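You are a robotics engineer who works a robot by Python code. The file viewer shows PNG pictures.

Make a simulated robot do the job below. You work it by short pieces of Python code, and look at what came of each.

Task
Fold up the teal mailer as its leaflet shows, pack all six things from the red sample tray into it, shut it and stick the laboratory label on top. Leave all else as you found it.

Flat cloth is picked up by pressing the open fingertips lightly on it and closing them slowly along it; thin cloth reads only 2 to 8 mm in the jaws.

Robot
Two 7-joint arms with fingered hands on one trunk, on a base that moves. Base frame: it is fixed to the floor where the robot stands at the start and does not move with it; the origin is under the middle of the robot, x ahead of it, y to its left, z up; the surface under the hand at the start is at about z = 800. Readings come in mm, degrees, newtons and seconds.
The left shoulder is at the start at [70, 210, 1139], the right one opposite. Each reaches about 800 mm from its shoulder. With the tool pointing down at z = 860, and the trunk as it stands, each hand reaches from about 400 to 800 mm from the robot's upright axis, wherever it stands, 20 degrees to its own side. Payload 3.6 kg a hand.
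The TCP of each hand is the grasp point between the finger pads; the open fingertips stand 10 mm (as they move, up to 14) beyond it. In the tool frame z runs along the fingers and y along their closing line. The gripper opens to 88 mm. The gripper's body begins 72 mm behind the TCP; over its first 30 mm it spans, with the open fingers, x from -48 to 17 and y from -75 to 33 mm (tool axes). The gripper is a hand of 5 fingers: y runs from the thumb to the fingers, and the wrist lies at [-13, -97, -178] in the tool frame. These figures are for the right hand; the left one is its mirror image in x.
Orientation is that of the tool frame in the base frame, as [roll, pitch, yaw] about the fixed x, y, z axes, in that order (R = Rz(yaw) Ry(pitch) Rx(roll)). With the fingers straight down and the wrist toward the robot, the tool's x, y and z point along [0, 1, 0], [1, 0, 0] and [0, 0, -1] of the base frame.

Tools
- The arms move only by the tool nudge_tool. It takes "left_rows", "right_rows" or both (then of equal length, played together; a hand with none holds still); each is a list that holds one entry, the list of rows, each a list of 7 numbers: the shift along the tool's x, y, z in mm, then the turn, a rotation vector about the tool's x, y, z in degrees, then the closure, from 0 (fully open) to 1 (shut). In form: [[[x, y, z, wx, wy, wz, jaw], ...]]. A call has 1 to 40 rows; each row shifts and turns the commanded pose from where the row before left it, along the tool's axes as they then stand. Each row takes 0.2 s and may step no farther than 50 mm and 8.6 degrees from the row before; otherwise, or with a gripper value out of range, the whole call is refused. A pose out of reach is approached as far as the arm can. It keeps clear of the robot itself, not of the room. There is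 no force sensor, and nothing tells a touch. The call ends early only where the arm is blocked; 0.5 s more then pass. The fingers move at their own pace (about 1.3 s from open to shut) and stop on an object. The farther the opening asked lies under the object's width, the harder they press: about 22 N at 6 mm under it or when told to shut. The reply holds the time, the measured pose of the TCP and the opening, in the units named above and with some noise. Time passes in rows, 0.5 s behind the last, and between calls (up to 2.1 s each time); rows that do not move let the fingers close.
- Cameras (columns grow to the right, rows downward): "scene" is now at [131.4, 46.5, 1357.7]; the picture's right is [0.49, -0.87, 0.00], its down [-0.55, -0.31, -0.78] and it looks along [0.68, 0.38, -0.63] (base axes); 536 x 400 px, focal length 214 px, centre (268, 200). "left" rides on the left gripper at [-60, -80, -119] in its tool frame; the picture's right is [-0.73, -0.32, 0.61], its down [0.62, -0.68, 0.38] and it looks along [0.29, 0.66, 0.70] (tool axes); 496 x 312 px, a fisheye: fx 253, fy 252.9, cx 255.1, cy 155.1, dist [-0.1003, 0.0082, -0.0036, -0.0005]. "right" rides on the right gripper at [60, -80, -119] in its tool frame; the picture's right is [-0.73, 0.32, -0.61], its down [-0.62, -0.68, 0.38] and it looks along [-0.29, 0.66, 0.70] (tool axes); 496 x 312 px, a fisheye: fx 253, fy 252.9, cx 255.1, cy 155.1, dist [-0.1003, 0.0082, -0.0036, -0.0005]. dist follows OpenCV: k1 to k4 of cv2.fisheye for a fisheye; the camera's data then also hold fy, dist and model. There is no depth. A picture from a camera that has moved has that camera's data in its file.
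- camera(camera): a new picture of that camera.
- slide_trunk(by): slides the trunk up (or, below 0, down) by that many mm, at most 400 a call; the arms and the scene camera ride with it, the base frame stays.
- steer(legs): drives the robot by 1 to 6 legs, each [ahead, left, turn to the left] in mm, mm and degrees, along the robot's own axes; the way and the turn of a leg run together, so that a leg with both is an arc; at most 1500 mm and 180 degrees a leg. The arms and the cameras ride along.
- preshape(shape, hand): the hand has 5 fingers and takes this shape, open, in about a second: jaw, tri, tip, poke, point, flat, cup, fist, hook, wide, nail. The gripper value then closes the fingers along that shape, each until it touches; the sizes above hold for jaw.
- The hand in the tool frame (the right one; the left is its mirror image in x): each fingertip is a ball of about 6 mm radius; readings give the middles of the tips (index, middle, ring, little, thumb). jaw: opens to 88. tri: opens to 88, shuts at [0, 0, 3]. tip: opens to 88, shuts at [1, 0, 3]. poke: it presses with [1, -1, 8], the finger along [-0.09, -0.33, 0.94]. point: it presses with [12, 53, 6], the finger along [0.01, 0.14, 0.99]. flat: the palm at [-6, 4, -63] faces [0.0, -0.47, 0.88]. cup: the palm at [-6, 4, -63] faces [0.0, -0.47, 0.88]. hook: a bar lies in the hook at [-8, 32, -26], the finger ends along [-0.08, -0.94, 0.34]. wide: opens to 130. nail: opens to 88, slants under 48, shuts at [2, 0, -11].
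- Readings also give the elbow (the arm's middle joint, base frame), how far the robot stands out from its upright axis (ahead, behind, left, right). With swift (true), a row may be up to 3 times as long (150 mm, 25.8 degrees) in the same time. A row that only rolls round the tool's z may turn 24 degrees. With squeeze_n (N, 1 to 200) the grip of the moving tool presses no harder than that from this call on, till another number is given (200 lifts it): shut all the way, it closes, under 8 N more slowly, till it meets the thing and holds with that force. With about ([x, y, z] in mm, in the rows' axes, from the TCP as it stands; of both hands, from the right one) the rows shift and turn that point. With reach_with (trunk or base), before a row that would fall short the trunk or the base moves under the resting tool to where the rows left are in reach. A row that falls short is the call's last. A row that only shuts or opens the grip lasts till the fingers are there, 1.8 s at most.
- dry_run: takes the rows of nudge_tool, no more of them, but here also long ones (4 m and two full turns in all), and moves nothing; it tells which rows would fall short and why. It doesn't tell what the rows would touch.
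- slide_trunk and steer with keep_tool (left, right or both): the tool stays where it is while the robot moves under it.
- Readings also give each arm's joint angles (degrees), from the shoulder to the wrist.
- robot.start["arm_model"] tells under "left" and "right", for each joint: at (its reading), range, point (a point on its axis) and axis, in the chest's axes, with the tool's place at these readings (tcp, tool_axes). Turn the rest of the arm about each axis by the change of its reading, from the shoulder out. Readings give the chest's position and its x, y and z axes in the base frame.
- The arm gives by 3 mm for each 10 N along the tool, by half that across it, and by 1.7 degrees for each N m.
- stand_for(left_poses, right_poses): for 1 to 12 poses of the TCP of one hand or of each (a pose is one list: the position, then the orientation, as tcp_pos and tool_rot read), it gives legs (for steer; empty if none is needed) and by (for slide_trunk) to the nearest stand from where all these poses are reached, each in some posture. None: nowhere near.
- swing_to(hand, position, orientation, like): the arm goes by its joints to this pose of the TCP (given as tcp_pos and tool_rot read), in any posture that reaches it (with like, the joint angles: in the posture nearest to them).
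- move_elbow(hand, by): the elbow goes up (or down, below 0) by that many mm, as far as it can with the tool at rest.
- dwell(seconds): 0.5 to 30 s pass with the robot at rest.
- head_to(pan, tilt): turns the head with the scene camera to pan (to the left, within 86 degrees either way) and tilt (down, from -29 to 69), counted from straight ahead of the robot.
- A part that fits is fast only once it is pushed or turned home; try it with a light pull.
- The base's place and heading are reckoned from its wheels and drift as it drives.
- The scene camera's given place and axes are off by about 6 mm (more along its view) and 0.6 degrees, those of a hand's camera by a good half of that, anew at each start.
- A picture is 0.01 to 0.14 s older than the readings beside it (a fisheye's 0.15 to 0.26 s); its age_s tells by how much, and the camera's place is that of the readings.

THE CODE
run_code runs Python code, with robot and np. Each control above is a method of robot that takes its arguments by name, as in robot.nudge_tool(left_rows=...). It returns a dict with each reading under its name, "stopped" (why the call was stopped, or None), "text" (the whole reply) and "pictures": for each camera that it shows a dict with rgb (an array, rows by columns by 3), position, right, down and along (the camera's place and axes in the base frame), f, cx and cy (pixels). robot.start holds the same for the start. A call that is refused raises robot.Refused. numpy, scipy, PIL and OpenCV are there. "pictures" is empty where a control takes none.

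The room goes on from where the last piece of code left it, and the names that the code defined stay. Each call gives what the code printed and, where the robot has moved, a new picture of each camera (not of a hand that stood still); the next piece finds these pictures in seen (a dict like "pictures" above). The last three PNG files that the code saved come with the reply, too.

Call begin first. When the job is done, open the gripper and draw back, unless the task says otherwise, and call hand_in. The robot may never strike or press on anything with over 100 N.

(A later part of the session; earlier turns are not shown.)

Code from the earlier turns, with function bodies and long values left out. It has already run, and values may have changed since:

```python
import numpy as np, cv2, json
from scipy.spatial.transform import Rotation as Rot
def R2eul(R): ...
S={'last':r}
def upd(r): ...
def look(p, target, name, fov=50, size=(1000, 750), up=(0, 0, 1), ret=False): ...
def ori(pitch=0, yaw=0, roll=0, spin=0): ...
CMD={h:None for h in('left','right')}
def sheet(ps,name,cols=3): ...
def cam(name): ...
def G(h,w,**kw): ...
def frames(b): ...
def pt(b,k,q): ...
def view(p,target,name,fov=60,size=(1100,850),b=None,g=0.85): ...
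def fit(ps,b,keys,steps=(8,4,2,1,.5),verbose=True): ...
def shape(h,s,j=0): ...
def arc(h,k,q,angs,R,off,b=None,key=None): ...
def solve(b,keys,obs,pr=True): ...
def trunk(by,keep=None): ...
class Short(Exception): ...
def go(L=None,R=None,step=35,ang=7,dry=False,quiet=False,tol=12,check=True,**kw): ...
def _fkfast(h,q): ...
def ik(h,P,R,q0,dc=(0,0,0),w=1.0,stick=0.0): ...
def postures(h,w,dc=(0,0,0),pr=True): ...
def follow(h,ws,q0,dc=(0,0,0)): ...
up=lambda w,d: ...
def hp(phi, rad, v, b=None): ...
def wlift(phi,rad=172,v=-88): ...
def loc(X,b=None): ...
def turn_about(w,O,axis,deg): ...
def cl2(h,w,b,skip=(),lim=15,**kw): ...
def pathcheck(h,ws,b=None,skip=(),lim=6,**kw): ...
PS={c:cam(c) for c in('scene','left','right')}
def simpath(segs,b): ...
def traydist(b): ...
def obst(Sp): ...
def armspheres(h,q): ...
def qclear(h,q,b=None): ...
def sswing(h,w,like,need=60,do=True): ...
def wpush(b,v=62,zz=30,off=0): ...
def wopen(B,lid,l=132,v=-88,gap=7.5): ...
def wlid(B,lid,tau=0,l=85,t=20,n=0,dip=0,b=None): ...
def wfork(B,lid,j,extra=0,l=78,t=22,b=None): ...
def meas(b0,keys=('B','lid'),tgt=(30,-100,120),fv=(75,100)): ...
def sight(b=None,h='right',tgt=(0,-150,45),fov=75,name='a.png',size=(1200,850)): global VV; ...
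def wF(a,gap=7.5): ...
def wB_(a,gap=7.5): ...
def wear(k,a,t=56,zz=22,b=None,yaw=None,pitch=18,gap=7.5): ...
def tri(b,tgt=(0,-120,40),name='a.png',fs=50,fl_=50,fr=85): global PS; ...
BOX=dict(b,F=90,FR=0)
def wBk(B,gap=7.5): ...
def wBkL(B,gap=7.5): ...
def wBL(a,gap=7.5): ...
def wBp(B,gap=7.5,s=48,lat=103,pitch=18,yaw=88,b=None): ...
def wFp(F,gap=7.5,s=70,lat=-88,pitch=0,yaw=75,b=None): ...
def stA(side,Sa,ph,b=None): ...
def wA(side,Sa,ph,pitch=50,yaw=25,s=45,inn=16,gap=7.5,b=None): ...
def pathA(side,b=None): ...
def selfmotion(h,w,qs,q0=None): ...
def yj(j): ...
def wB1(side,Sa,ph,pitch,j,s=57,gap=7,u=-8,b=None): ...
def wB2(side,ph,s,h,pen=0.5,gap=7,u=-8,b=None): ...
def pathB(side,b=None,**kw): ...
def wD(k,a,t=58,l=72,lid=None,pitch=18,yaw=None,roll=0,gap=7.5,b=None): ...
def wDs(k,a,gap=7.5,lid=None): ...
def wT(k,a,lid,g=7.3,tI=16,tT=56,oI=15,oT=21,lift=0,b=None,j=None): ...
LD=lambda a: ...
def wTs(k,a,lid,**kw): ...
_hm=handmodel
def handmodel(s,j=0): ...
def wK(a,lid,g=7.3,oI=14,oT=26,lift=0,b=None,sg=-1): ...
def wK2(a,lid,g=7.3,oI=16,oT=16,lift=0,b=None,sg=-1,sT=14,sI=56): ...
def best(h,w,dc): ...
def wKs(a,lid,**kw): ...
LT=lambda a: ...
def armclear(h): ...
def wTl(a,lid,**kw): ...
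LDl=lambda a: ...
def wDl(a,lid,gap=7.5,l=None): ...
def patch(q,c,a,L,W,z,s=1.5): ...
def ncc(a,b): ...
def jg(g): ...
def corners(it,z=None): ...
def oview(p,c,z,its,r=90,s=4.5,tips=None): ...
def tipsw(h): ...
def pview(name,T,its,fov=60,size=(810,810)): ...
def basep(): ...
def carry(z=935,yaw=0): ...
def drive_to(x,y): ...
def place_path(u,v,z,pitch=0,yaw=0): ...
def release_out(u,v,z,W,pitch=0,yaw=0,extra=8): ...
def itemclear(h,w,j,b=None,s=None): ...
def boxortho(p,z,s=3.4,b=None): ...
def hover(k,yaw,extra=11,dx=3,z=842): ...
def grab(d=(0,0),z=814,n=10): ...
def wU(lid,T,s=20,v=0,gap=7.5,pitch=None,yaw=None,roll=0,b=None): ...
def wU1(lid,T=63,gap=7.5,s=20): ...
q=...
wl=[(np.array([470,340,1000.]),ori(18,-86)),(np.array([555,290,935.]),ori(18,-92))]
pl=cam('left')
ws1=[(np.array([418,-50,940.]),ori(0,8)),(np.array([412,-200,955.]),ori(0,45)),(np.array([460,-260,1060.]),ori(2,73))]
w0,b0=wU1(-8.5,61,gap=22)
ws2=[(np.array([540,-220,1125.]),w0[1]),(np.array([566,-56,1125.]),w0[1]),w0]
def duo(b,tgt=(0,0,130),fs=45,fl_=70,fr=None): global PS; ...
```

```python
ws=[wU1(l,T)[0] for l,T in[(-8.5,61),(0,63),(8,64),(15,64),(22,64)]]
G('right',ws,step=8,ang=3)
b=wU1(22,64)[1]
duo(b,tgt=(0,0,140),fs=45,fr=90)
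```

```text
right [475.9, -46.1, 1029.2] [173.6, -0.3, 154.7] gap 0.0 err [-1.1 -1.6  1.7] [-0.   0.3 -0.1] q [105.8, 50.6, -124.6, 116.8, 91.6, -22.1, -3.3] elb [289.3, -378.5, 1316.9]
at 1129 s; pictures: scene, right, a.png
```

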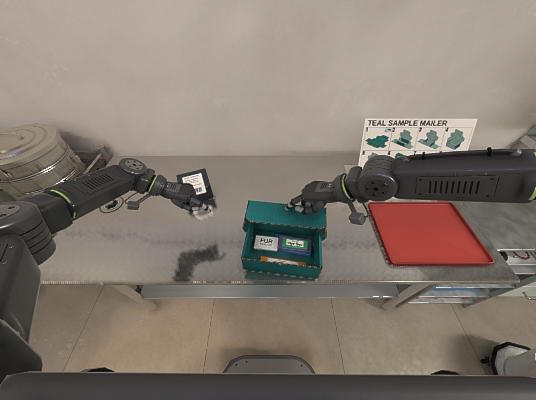

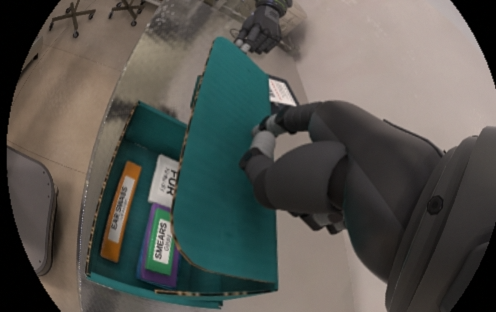

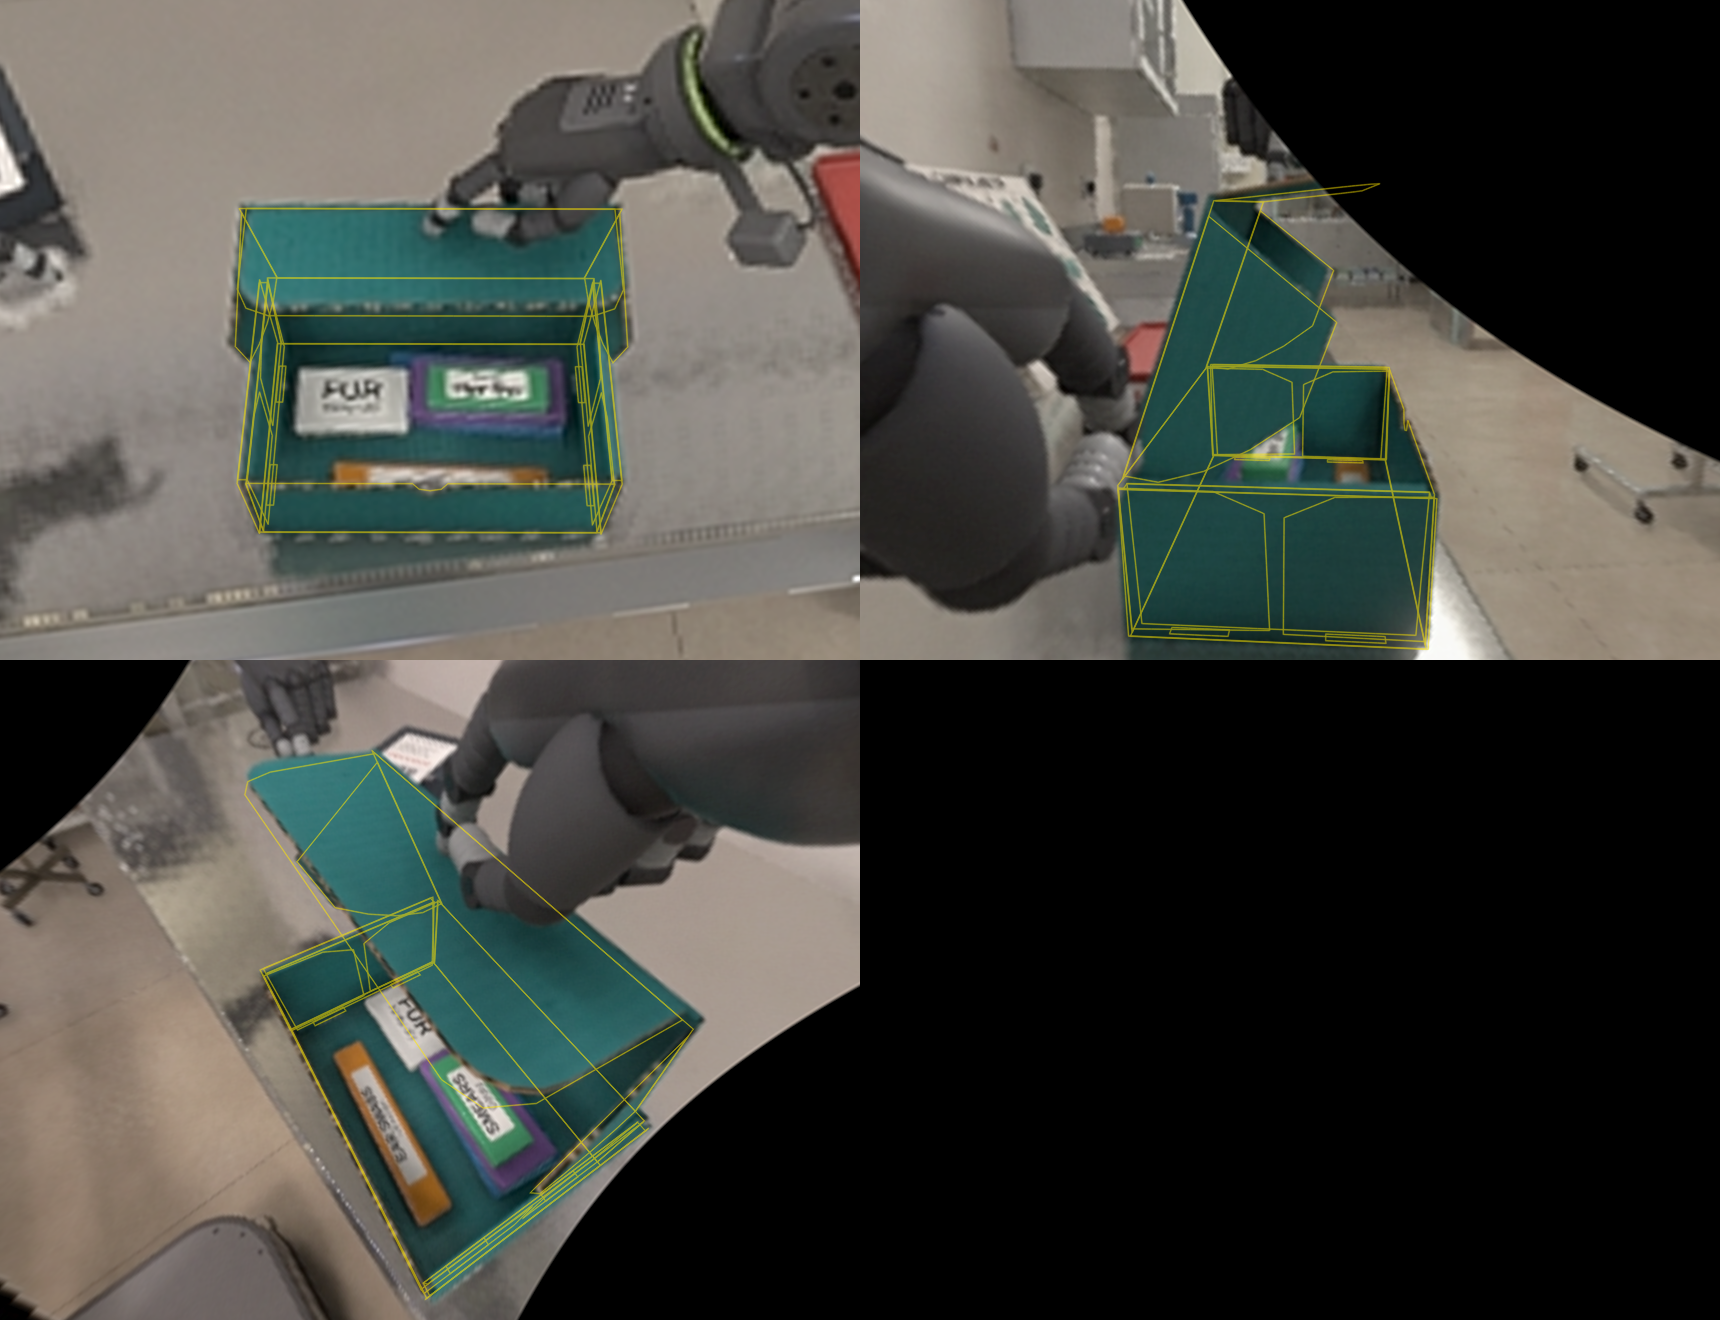

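```python
ws=[wU1(l,T)[0] for l,T in[(28,64),(34,64),(40,64)]]
G('right',ws,step=6,ang=3)
b=wU1(39,63)[1]
duo(b,tgt=(0,0,120),fs=40,fl_=60,fr=90)
```

```text
right [429.2, -37.7, 997.7] [170.7, 0.0, 151.3] gap 0.0 err [-2.4  0.3  1.5] [ 0.1 -0.1  0.1] q [91.8, 57.0, -116.7, 126.9, 55.3, -24.9, 25.7] elb [267.8, -402.7, 1266.0]
at 1132 s; pictures: scene, right, a.png
```

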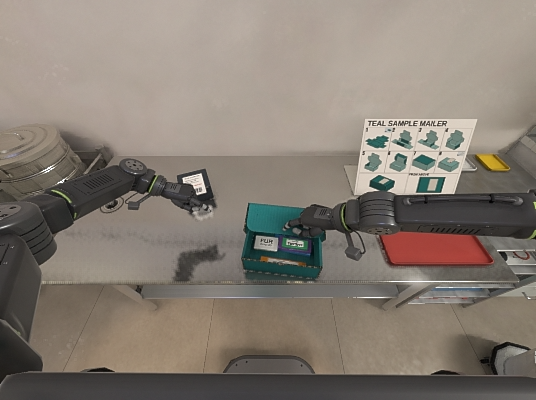

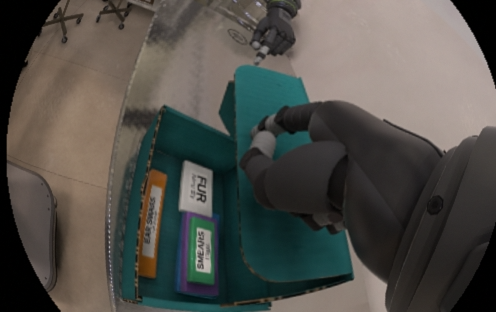

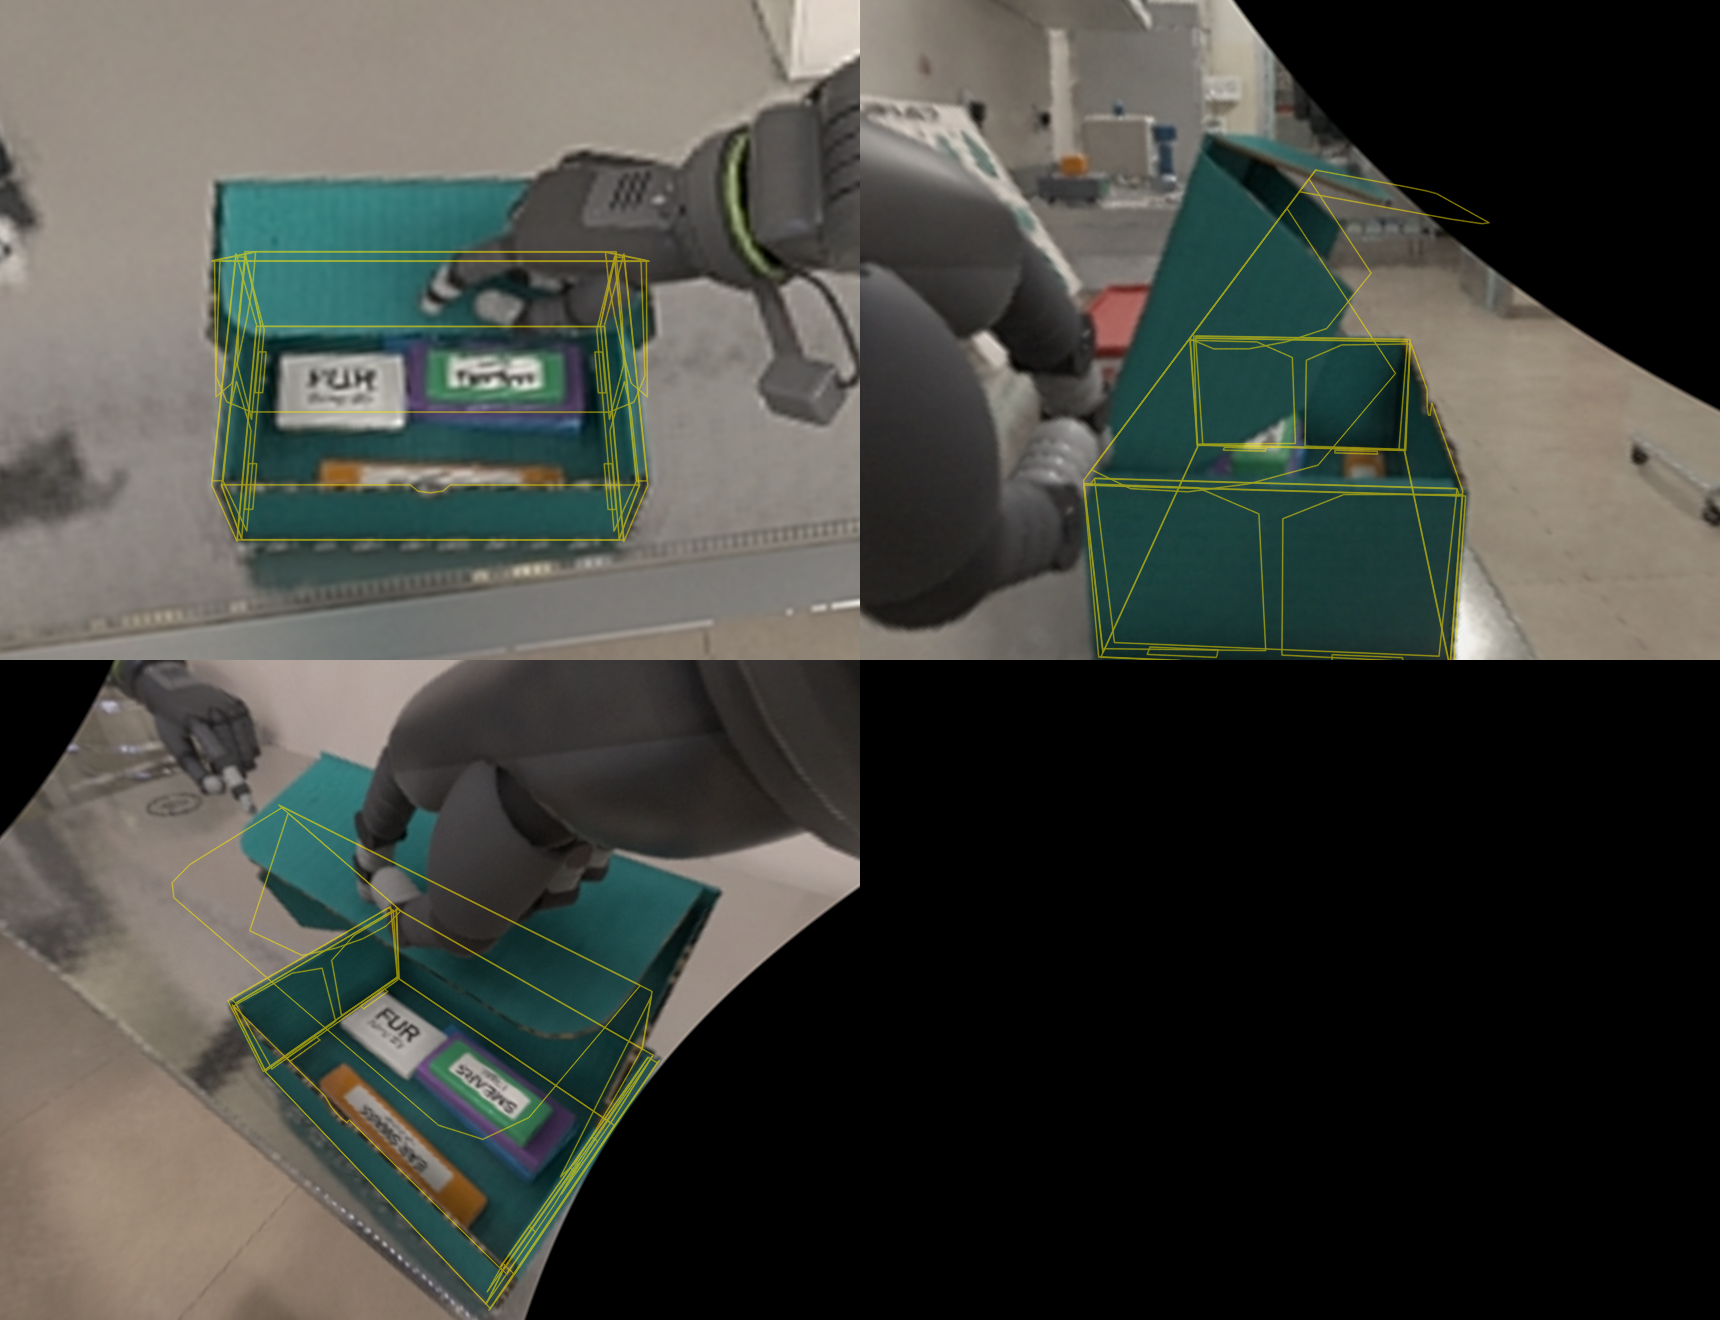

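```python
b=dict(BOX,lid=22,T=85)
ql=look(PS['left'],pt(b,'base',(0,0,120)),None,fov=60,size=(860,660))
qs=look(PS['scene'],pt(b,'base',(0,0,120)),None,fov=40,size=(860,660))
qr=look(PS['right'],pt(b,'base',(0,0,120)),None,fov=90,size=(860,660))
b=solve(b,['lid','T'],[(ql,'lid',(148.5,108,0),(1204-860,134)),(qs,'lid',(148.5,108,0),(216,183)),(qr,'lid',(148.5,-108,0),(718,890-660)),(qr,'lid',(148.5,108,0),(323,754-660)),(qs,'T',(78,60,0),(310,337))])
sheet([view(PS['left'],pt(b,'base',(45,110,90)),None,fov=24,size=(860,660),b=b,g=.6),view(PS['right'],pt(b,'base',(45,-110,90)),None,fov=35,size=(860,660),b=b,g=.6),view(PS['left'],pt(b,'base',(45,110,90)),None,fov=24,size=(860,660),g=.6),view(PS['right'],pt(b,'base',(45,-110,90)),None,fov=35,size=(860,660),g=.6)],'a.png',2)
```

```text
{'lid': 23.2, 'T': 102.6} res [ 0.1  4.1 -4.  -4.4 -0.3  4.1  0.  -2.6 -0.5 -1.1]
at 1132 s; pictures: a.png
```

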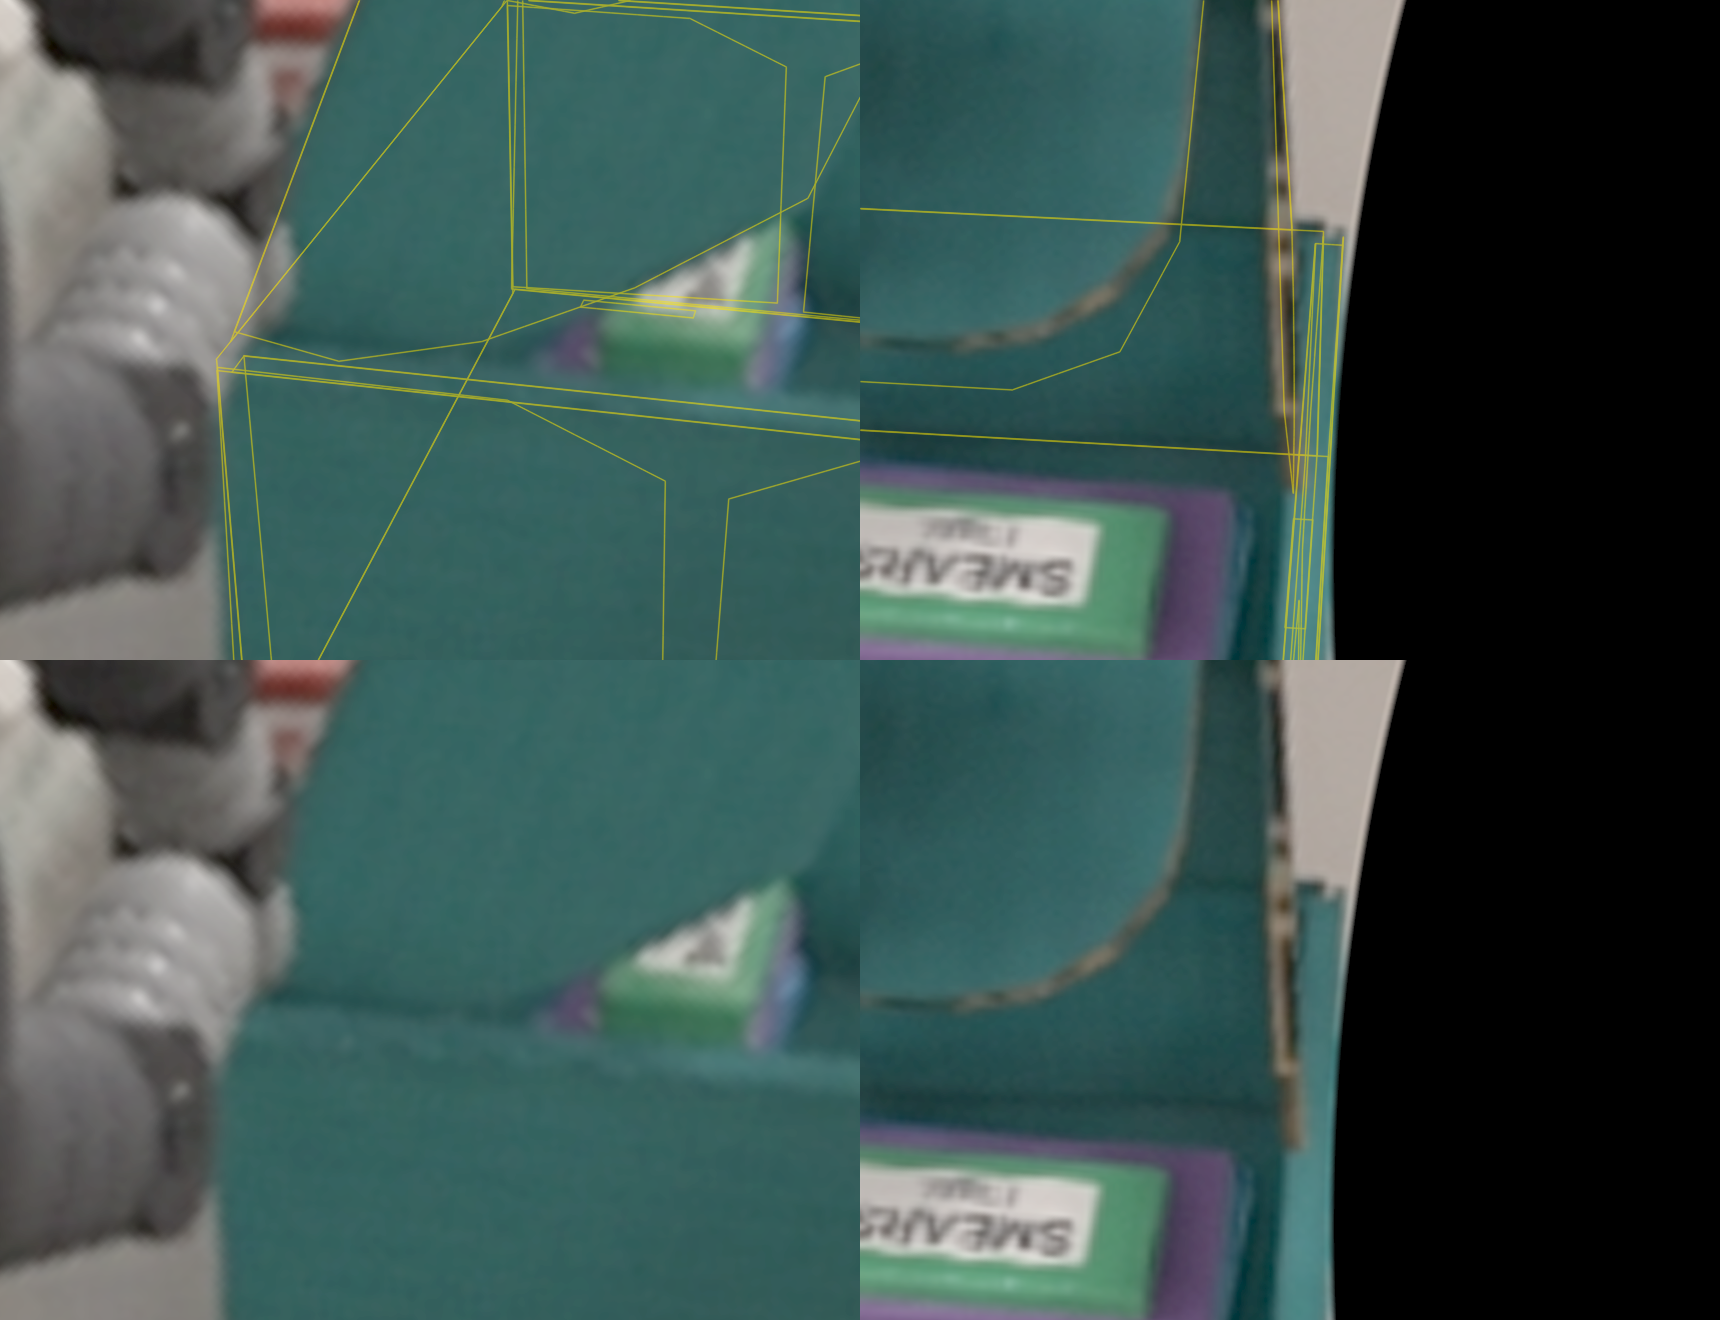

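```python
ws=[wU1(l,T)[0] for l,T in[(34,64),(28,64),(21,64),(12,64)]]
ws.append(up(ws[-1],[0,-5,40]))
G('right',ws,step=9,ang=3)
robot.dwell(seconds=0.5)
PS={c:cam(c) for c in('scene','left','right')}
b=fit(list(PS.values()),dict(BOX,lid=10,T=66),['lid','T'],steps=(4,2,1,.5))
T=pt(b,'base',(20,0,140))
sheet([view(PS['scene'],T,None,fov=42,size=(860,660),b=b),view(PS['left'],T,None,fov=66,size=(860,660),b=b),view(PS['right'],T,None,fov=80,size=(860,660),b=b)],'a.png',2)
```

```text
right [505.6, -54.4, 1080.1] [174.8, 0.0, 157.3] gap 0.0 err [-0.4 -0.9  1.4] [ 0.1 -0.   0. ] q [106.1, 51.1, -114.6, 110.2, 108.6, -34.3, -19.2] elb [288.6, -381.9, 1319.9]
{'lid': -3, 'T': 68.5} cost 11500
at 1136 s; pictures: scene, right, a.png
```

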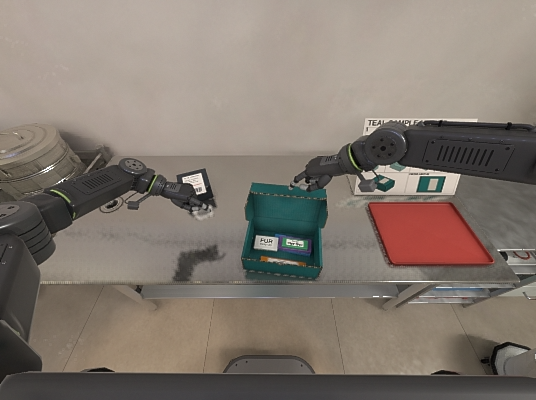

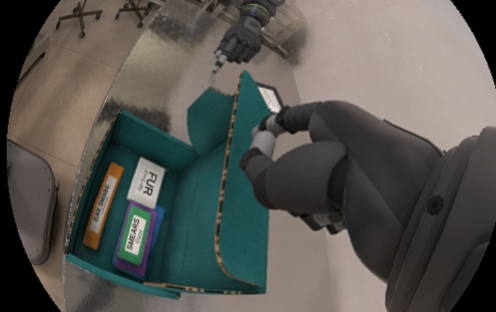

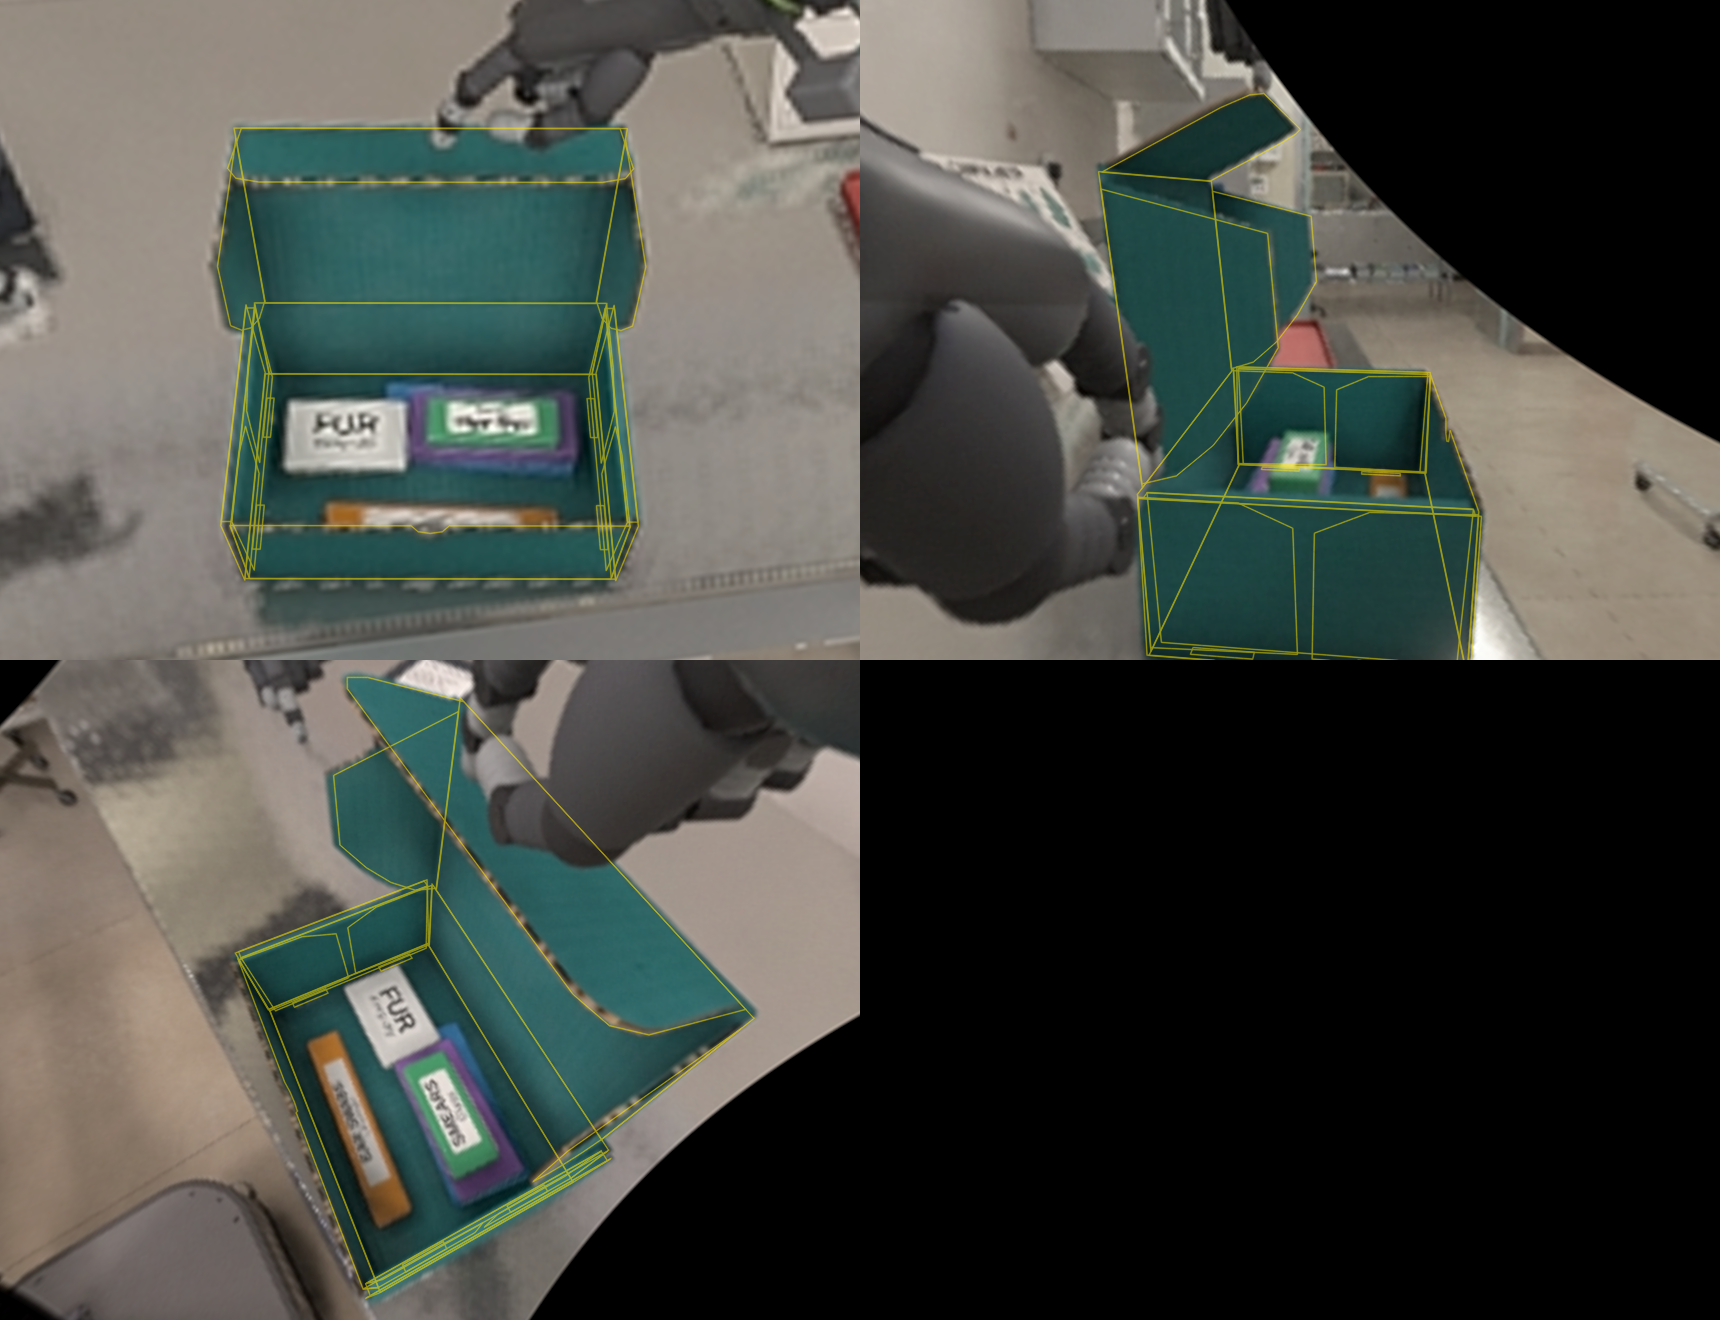

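```python
BOX.update(lid=-3,T=68.5,DL=85,DR=85)
def wX(lid,D=93,T=69,s=18,vI=-68,t=34,l=112,rho=0,gI=7.3,gT=7.3,b=None):
    b=dict(b or BOX,lid=lid,T=T,DR=D)
    I=pt(b,'T',(s,vI,-gI)); Tm=pt(b,'DR',(t,l,-gT)); y=I-Tm; d=np.linalg.norm(y); y/=d
    z0=-frames(dict(b,lid=0.6*lid+5))['lid'][:3,0]; z=z0-(z0@y)*y; z/=np.linalg.norm(z); z=Rot.from_rotvec(np.radians(rho)*y).apply(z)
    R=np.stack([np.cross(y,z),y,z],1); jj=1-(d/2-6.0)/43.5
    return ((I+Tm)/2-R@np.array([0,0,2.6]),R,jj),b
q0=np.array(S['last']['right_joint angles'])
for vI in(-50,-68):
 for t in(30,42):
  for rho in(-15,0,15):
    out=[]
    for lid in(0,36):
        w,b=wX(lid,vI=vI,t=t,l=141-.342*t-17,rho=rho); q,e,m,pts=ik('right',w[0],w[1],q0)
        out.append((round(w[2],2),[c for c in cl2('right',w,b,lim=12,s='tip',j=w[2])][2:4],round(e),round(m)))
    print(vI,t,rho,out,R2eul(w[1]).round() if 'R2eul' in globals() else '')
```

```text
-50 30 -15 [(np.float64(0.2), [(0.1, 'DR', 'th'), (6.4, 'T', 'curl2')], 0, 32), (np.float64(0.2), [(0.2, 'DR', 'th'), (7.2, 'T', 'curl2')], 0, 27)] [133.  35. 153.]
-50 30 0 [(np.float64(0.2), [(0.1, 'DR', 'th'), (7.3, 'T', 'curl2')], 0, 36), (np.float64(0.2), [(0.2, 'DR', 'th'), (5.1, 'T', 'curl2')], 0, 32)] [139.  24. 165.]
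-50 30 15 [(np.float64(0.2), [(0.2, 'DR', 'th'), (5.6, 'T', 'curl2')], 0, 25), (np.float64(0.2), [(0.2, 'DR', 'th'), (1.5, 'lid', 'curl1')], 0, 27)] [142.  13. 175.]
-50 42 -15 [(np.float64(0.14), [(0.1, 'DR', 'th'), (1.2, 'T', 'curl2')], 0, 25), (np.float64(0.14), [(0.1, 'DR', 'th'), (2.8, 'T', 'curl2')], 0, 26)] [126.  33. 141.]
-50 42 0 [(np.float64(0.14), [(0.1, 'DR', 'th'), (2.8, 'T', 'curl2')], 0, 34), (np.float64(0.14), [(0.2, 'DR', 'th'), (1.4, 'T', 'curl2')], 0, 30)] [132.  23. 154.]
-50 42 15 [(np.float64(0.14), [(0.2, 'DR', 'th'), (1.7, 'T', 'curl2')], 0, 33), (np.float64(0.14), [(-2.8, 'T', 'curl2'), (-0.0, 'T', 'f0')], 0, 37)] [136.  13. 166.]
-68 30 -15 [(np.float64(0.35), [(0.0, 'DR', 'th'), (10.8, 'T', 'curl2')], 0, 31), (np.float64(0.35), [(1.7, 'T', 'curl1'), (12.0, 'T', 'curl2')], 0, 34)] [122.  33. 148.]
-68 30 0 [(np.float64(0.35), [(1.1, 'T', 'curl1')], 0, 38), (np.float64(0.35), [(2.4, 'T', 'curl1'), (7.4, 'lid', 'curl2')], 0, 39)] [128.  24. 162.]
-68 30 15 [(np.float64(0.35), [(2.5, 'T', 'curl1'), (9.3, 'lid', 'curl2')], 0, 26), (np.float64(0.35), [(1.0, 'T', 'curl1'), (2.3, 'lid', 'curl1')], 0, 34)] [132.  14. 174.]
-68 42 -15 [(np.float64(0.28), [(-0.0, 'DR', 'th'), (6.9, 'T', 'curl2')], 0, 23), (np.float64(0.28), [(0.1, 'DR', 'th'), (9.7, 'T', 'curl2')], 0, 32)] [114.  30. 133.]
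-68 42 0 [(np.float64(0.28), [(0.1, 'DR', 'th'), (9.5, 'T', 'curl2')], 0, 30), (np.float64(0.28), [(0.1, 'DR', 'th'), (9.1, 'T', 'curl2')], 0, 35)] [121.  23. 148.]
-68 42 15 [(np.float64(0.28), [(0.1, 'DR', 'th'), (9.4, 'T', 'curl2')], 0, 37), (np.float64(0.28), [(0.2, 'DR', 'th'), (3.5, 'lid', 'curl2')], 0, 41)] [125.  14. 161.]
at 1136 s; pictures: none, as the robot has not moved
```

```python
print(_hm('tip',0.3))
for vI,t,rho in[(-62,34,-10),(-62,34,-20),(-62,34,-30),(-56,32,-20),(-68,38,-20)]:
    for lid in(-3,15,36):
        w,b=wX(lid,vI=vI,t=t,l=141-.342*t-15,rho=rho); q,e,m,pts=ik('right',w[0],w[1],q0)
        print(vI,t,rho,lid,round(float(w[2]),2),cl2('right',w,b,lim=12,s='tip',j=w[2]),round(e),round(m))
```

```text
[('wrist', [(-13, -52, -120), (-13, -70, -143)], 36), ('wrist2', [(-33, -97, -178), (7, -97, -178)], 48), ('cam', [(62, -84, -124), (68, -98, -138)], 22), ('camarm', [(50, -90, -135), (10, -65, -125)], 10), ('palm', [(3, -42, -98), (3, 20, -71)], 14), ('palm', [(-13, -42, -98), (-13, 20, -71)], 14), ('palm', [(-32, -42, -98), (-32, 20, -71)], 14), ('f0', [(5, 24, -68), (5, np.float64(45.0), np.float64(-33.0)), (5, 39.3, -12), (5, 36.8, 3)], 6.5), ('curl1', [(-9, 26, -68), (-9, 22, -27), (-9, 0, -28), (-9, -7, -47)], 7), ('curl2', [(-23, 24, -70), (-23, 22, -31), (-23, 0, -32), (-23, -7, -47)], 7), ('curl3', [(-36, 20, -74), (-36, 22, -39), (-36, 0, -40), (-36, -7, -47)], 7), ('thb', [(0, -26, -75), (0, np.float64(-36.0), -42)], 12), ('th', [(0, np.float64(-36.0), -42), (0, -38.3, -12), (0, -36.8, 2)], 7)]
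-62 34 -10 -3 0.3 [(-3.5, 'T', 'curl1'), (-0.2, 'T', 'f0'), (0.0, 'DR', 'th'), (8.9, 'T', 'curl2')] 0 32
-62 34 -10 15 0.3 [(-1.7, 'T', 'curl1'), (-0.2, 'T', 'f0'), (0.1, 'DR', 'th'), (9.7, 'T', 'curl2')] 0 28
-62 34 -10 36 0.3 [(-0.2, 'T', 'curl1'), (-0.2, 'T', 'f0'), (0.1, 'DR', 'th'), (9.4, 'T', 'curl2')] 0 31
-62 34 -20 -3 0.3 [(-5.7, 'T', 'curl1'), (-0.2, 'T', 'f0'), (-0.0, 'DR', 'th'), (6.8, 'T', 'curl2'), (10.0, 'T', 'palm')] 0 26
-62 34 -20 15 0.3 [(-3.9, 'T', 'curl1'), (-0.2, 'T', 'f0'), (0.0, 'DR', 'th'), (8.7, 'T', 'curl2')] 0 24
-62 34 -20 36 0.3 [(-1.5, 'T', 'curl1'), (-0.2, 'T', 'f0'), (0.1, 'DR', 'th'), (9.7, 'T', 'curl2')] 0 29
-62 34 -30 -3 0.3 [(-7.6, 'T', 'curl1'), (-0.2, 'T', 'f0'), (-0.1, 'DR', 'th'), (3.5, 'T', 'curl2'), (4.2, 'T', 'palm')] 0 23
-62 34 -30 15 0.3 [(-5.8, 'T', 'curl1'), (-0.2, 'T', 'f0'), (-0.0, 'DR', 'th'), (6.4, 'T', 'curl2'), (9.2, 'T', 'palm')] 0 22
-62 34 -30 36 0.3 [(-3.7, 'T', 'curl1'), (-0.2, 'T', 'f0'), (0.0, 'DR', 'th'), (8.8, 'T', 'curl2')] 0 29
-56 32 -20 -3 0.26 [(-6.5, 'T', 'curl1'), (-0.2, 'T', 'f0'), (0.0, 'DR', 'th'), (5.9, 'T', 'curl2'), (10.6, 'T', 'palm')] 0 28
-56 32 -20 15 0.26 [(-4.6, 'T', 'curl1'), (-0.2, 'T', 'f0'), (0.1, 'DR', 'th'), (7.6, 'T', 'curl2')] 0 25
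-56 32 -20 36 0.26 [(-2.5, 'T', 'curl1'), (-0.2, 'T', 'f0'), (0.1, 'DR', 'th'), (8.3, 'T', 'curl2')] 0 27
-68 38 -20 -3 0.32 [(-7.1, 'T', 'curl1'), (-0.2, 'T', 'f0'), (-0.1, 'DR', 'th'), (6.9, 'T', 'curl2'), (8.8, 'T', 'palm')] 0 23
-68 38 -20 15 0.32 [(-4.3, 'T', 'curl1'), (-0.2, 'T', 'f0'), (-0.0, 'DR', 'th'), (9.2, 'T', 'curl2')] 0 23
-68 38 -20 36 0.32 [(-1.2, 'T', 'curl1'), (-0.1, 'T', 'f0'), (0.1, 'DR', 'th'), (10.9, 'T', 'curl2')] 0 31
at 1136 s; pictures: none, as the robot has not moved
```

```python
def wX(lid,D=93,T=69,s=20,vI=-55,t=34,l=None,rho=0,gI=7.3,gT=7.3,b=None):
    b=dict(b or BOX,lid=lid,T=T,DR=D); l=141-.342*t-15 if l is None else l
    I=pt(b,'T',(s,vI,-gI)); Tm=pt(b,'DR',(t,l,-gT)); I0=I.copy()
    for _ in range(4):
        y=I-Tm; d=np.linalg.norm(y); y/=d
        z0=-frames(dict(b,lid=0.6*lid+5))['lid'][:3,0]; z=z0-(z0@y)*y; z/=np.linalg.norm(z); z=Rot.from_rotvec(np.radians(rho)*y).apply(z)
        x=np.cross(y,z); I=I0-5*x-0.5*z
    R=np.stack([x,y,z],1); jj=1-(d/2-6.0)/43.5
    return ((I+Tm)/2-R@np.array([0,0,2.6]),R,float(jj)),b
for vI,t,rho in[(-55,34,-15),(-55,34,0),(-55,34,15),(-45,34,0),(-55,42,0),(-65,42,0)]:
    for lid in(-3,15,36):
        w,b=wX(lid,vI=vI,t=t,rho=rho); q,e,m,pts=ik('right',w[0],w[1],q0)
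        print(vI,t,rho,lid,round(float(w[2]),2),cl2('right',w,b,lim=12,s='jaw',j=w[2]),round(e),round(m))
```

```text
-55 34 -15 -3 0.24 [(0.0, 'DR', 'th'), (0.3, 'T', 'f0'), (8.0, 'T', 'f1'), (11.8, 'lid', 'f1')] 0 29
-55 34 -15 15 0.24 [(0.1, 'DR', 'th'), (0.3, 'T', 'f0'), (7.0, 'T', 'f1'), (10.1, 'lid', 'f1')] 0 25
-55 34 -15 36 0.24 [(0.1, 'DR', 'th'), (0.3, 'T', 'f0'), (5.5, 'T', 'f1'), (8.0, 'lid', 'f1')] 0 28
-55 34 0 -3 0.24 [(0.1, 'DR', 'th'), (0.3, 'T', 'f0'), (6.1, 'T', 'f1'), (8.7, 'lid', 'f1')] 0 38
-55 34 0 15 0.24 [(0.1, 'DR', 'th'), (0.3, 'T', 'f0'), (4.8, 'T', 'f1'), (7.1, 'lid', 'f1'), (11.5, 'T', 'f2')] 0 32
-55 34 0 36 0.24 [(0.2, 'DR', 'th'), (0.3, 'T', 'f0'), (3.1, 'T', 'f1'), (5.1, 'lid', 'f1'), (8.9, 'T', 'f2')] 0 31
-55 34 15 -3 0.24 [(0.2, 'DR', 'th'), (0.3, 'T', 'f0'), (3.7, 'T', 'f1'), (5.7, 'lid', 'f1'), (9.8, 'T', 'f2')] 0 31
-55 34 15 15 0.24 [(0.2, 'DR', 'th'), (0.3, 'T', 'f0'), (2.2, 'T', 'f1'), (4.2, 'lid', 'f1'), (7.8, 'T', 'f2')] 0 30
-55 34 15 36 0.24 [(0.2, 'DR', 'th'), (0.3, 'T', 'f0'), (0.4, 'T', 'f1'), (2.4, 'lid', 'f1'), (5.3, 'T', 'f2')] 0 28
-45 34 0 -3 0.15 [(0.1, 'DR', 'th'), (0.3, 'T', 'f0'), (6.2, 'T', 'f1'), (8.7, 'lid', 'f1')] 0 40
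-45 34 0 15 0.15 [(0.2, 'DR', 'th'), (0.3, 'T', 'f0'), (4.9, 'T', 'f1'), (7.0, 'lid', 'f1'), (11.9, 'T', 'f2')] 0 32
-45 34 0 36 0.15 [(0.2, 'DR', 'th'), (0.3, 'T', 'f0'), (3.1, 'T', 'f1'), (5.0, 'lid', 'f1'), (9.2, 'T', 'f2')] 0 29
-55 42 0 -3 0.2 [(0.1, 'DR', 'th'), (0.3, 'T', 'f0'), (5.7, 'T', 'f1'), (8.9, 'lid', 'f1')] 0 32
-55 42 0 15 0.2 [(0.1, 'DR', 'th'), (0.3, 'T', 'f0'), (4.6, 'T', 'f1'), (7.2, 'lid', 'f1'), (10.7, 'T', 'f2')] 0 28
-55 42 0 36 0.2 [(0.2, 'DR', 'th'), (0.4, 'T', 'f0'), (3.0, 'T', 'f1'), (5.3, 'lid', 'f1'), (8.2, 'T', 'f2')] 0 30
-65 42 0 -3 0.28 [(0.0, 'DR', 'th'), (0.3, 'T', 'f0'), (5.4, 'T', 'f1'), (9.0, 'lid', 'f1'), (11.9, 'T', 'f2')] 0 30
-65 42 0 15 0.28 [(0.1, 'DR', 'th'), (0.3, 'T', 'f0'), (4.3, 'T', 'f1'), (7.4, 'lid', 'f1'), (10.0, 'T', 'f2')] 0 28
-65 42 0 36 0.28 [(0.1, 'DR', 'th'), (0.3, 'T', 'f0'), (2.9, 'T', 'f1'), (5.4, 'lid', 'f1'), (7.6, 'T', 'f2')] 0 33
at 1136 s; pictures: none, as the robot has not moved
```

```python
KX=dict(vI=-55,t=42,rho=-8)
wh,bh=wX(-3,D=85,gI=22,gT=19,**KX); print(wh[0].round(),wh[2])
out=(wh[0]+np.array([0,-70,45]),wh[1])
ws1=[(np.array([515,-170,1115.]),CMD['right'][1])]
G('right',ws1)
shape('right','jaw',0.1)
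ws2=[(out[0],out[1],wh[2]),wh]
pathcheck('right',ws2,BOX,lim=14,j=wh[2])
G('right',ws2,step=20)
upd(robot.dwell(seconds=0.5))
print([loc(t).round(1) for t in tipsw('right')[[0,4]]], loc(pt(bh,'T',(20,-55,-22))).round(1), loc(pt(bh,'DR',(42,111.6,-19))).round(1))
duo(BOX,tgt=(40,0,170),fs=55,fl_=66,fr=85)
```

```text
[ 535.  -94. 1033.] -0.05225429993462338
right [513.0, -170.6, 1117.1] [174.7, 0.0, 157.3] gap 0.0 err [-2.  -0.6  2.1] [ 0.1 -0.1  0. ] q [105.1, 66.0, -106.9, 103.4, 121.8, -50.8, -41.5] elb [228.4, -431.0, 1303.0]
right jaw [[5.6, 45.3, 3.4], [-8.3, 46.0, 3.2], [-22.6, 46.0, 0.0], [-36.7, 43.5, -14.1], [-0.2, -46.3, 1.7]] None
right path 14 steps; worst [((11.8, 'DR', 'th'), 13)]
right [534.1, -94.8, 1033.1] [142.4, 7.4, 138.9] gap 85.7 err [-0.8 -0.6  0.5] [-0.1  0.1 -0.1] q [61.0, 66.6, -85.9, 114.1, 149.9, 3.0, -87.1] elb [213.3, -432.1, 1202.9]
[array([ 82. , -58.5, 259.5]), array([  48.2, -131.2,  200.6])] [ 84.  -55.  259.9] [  49.1 -130.6  198.1]
at 1144 s; pictures: scene, right, a.png
```

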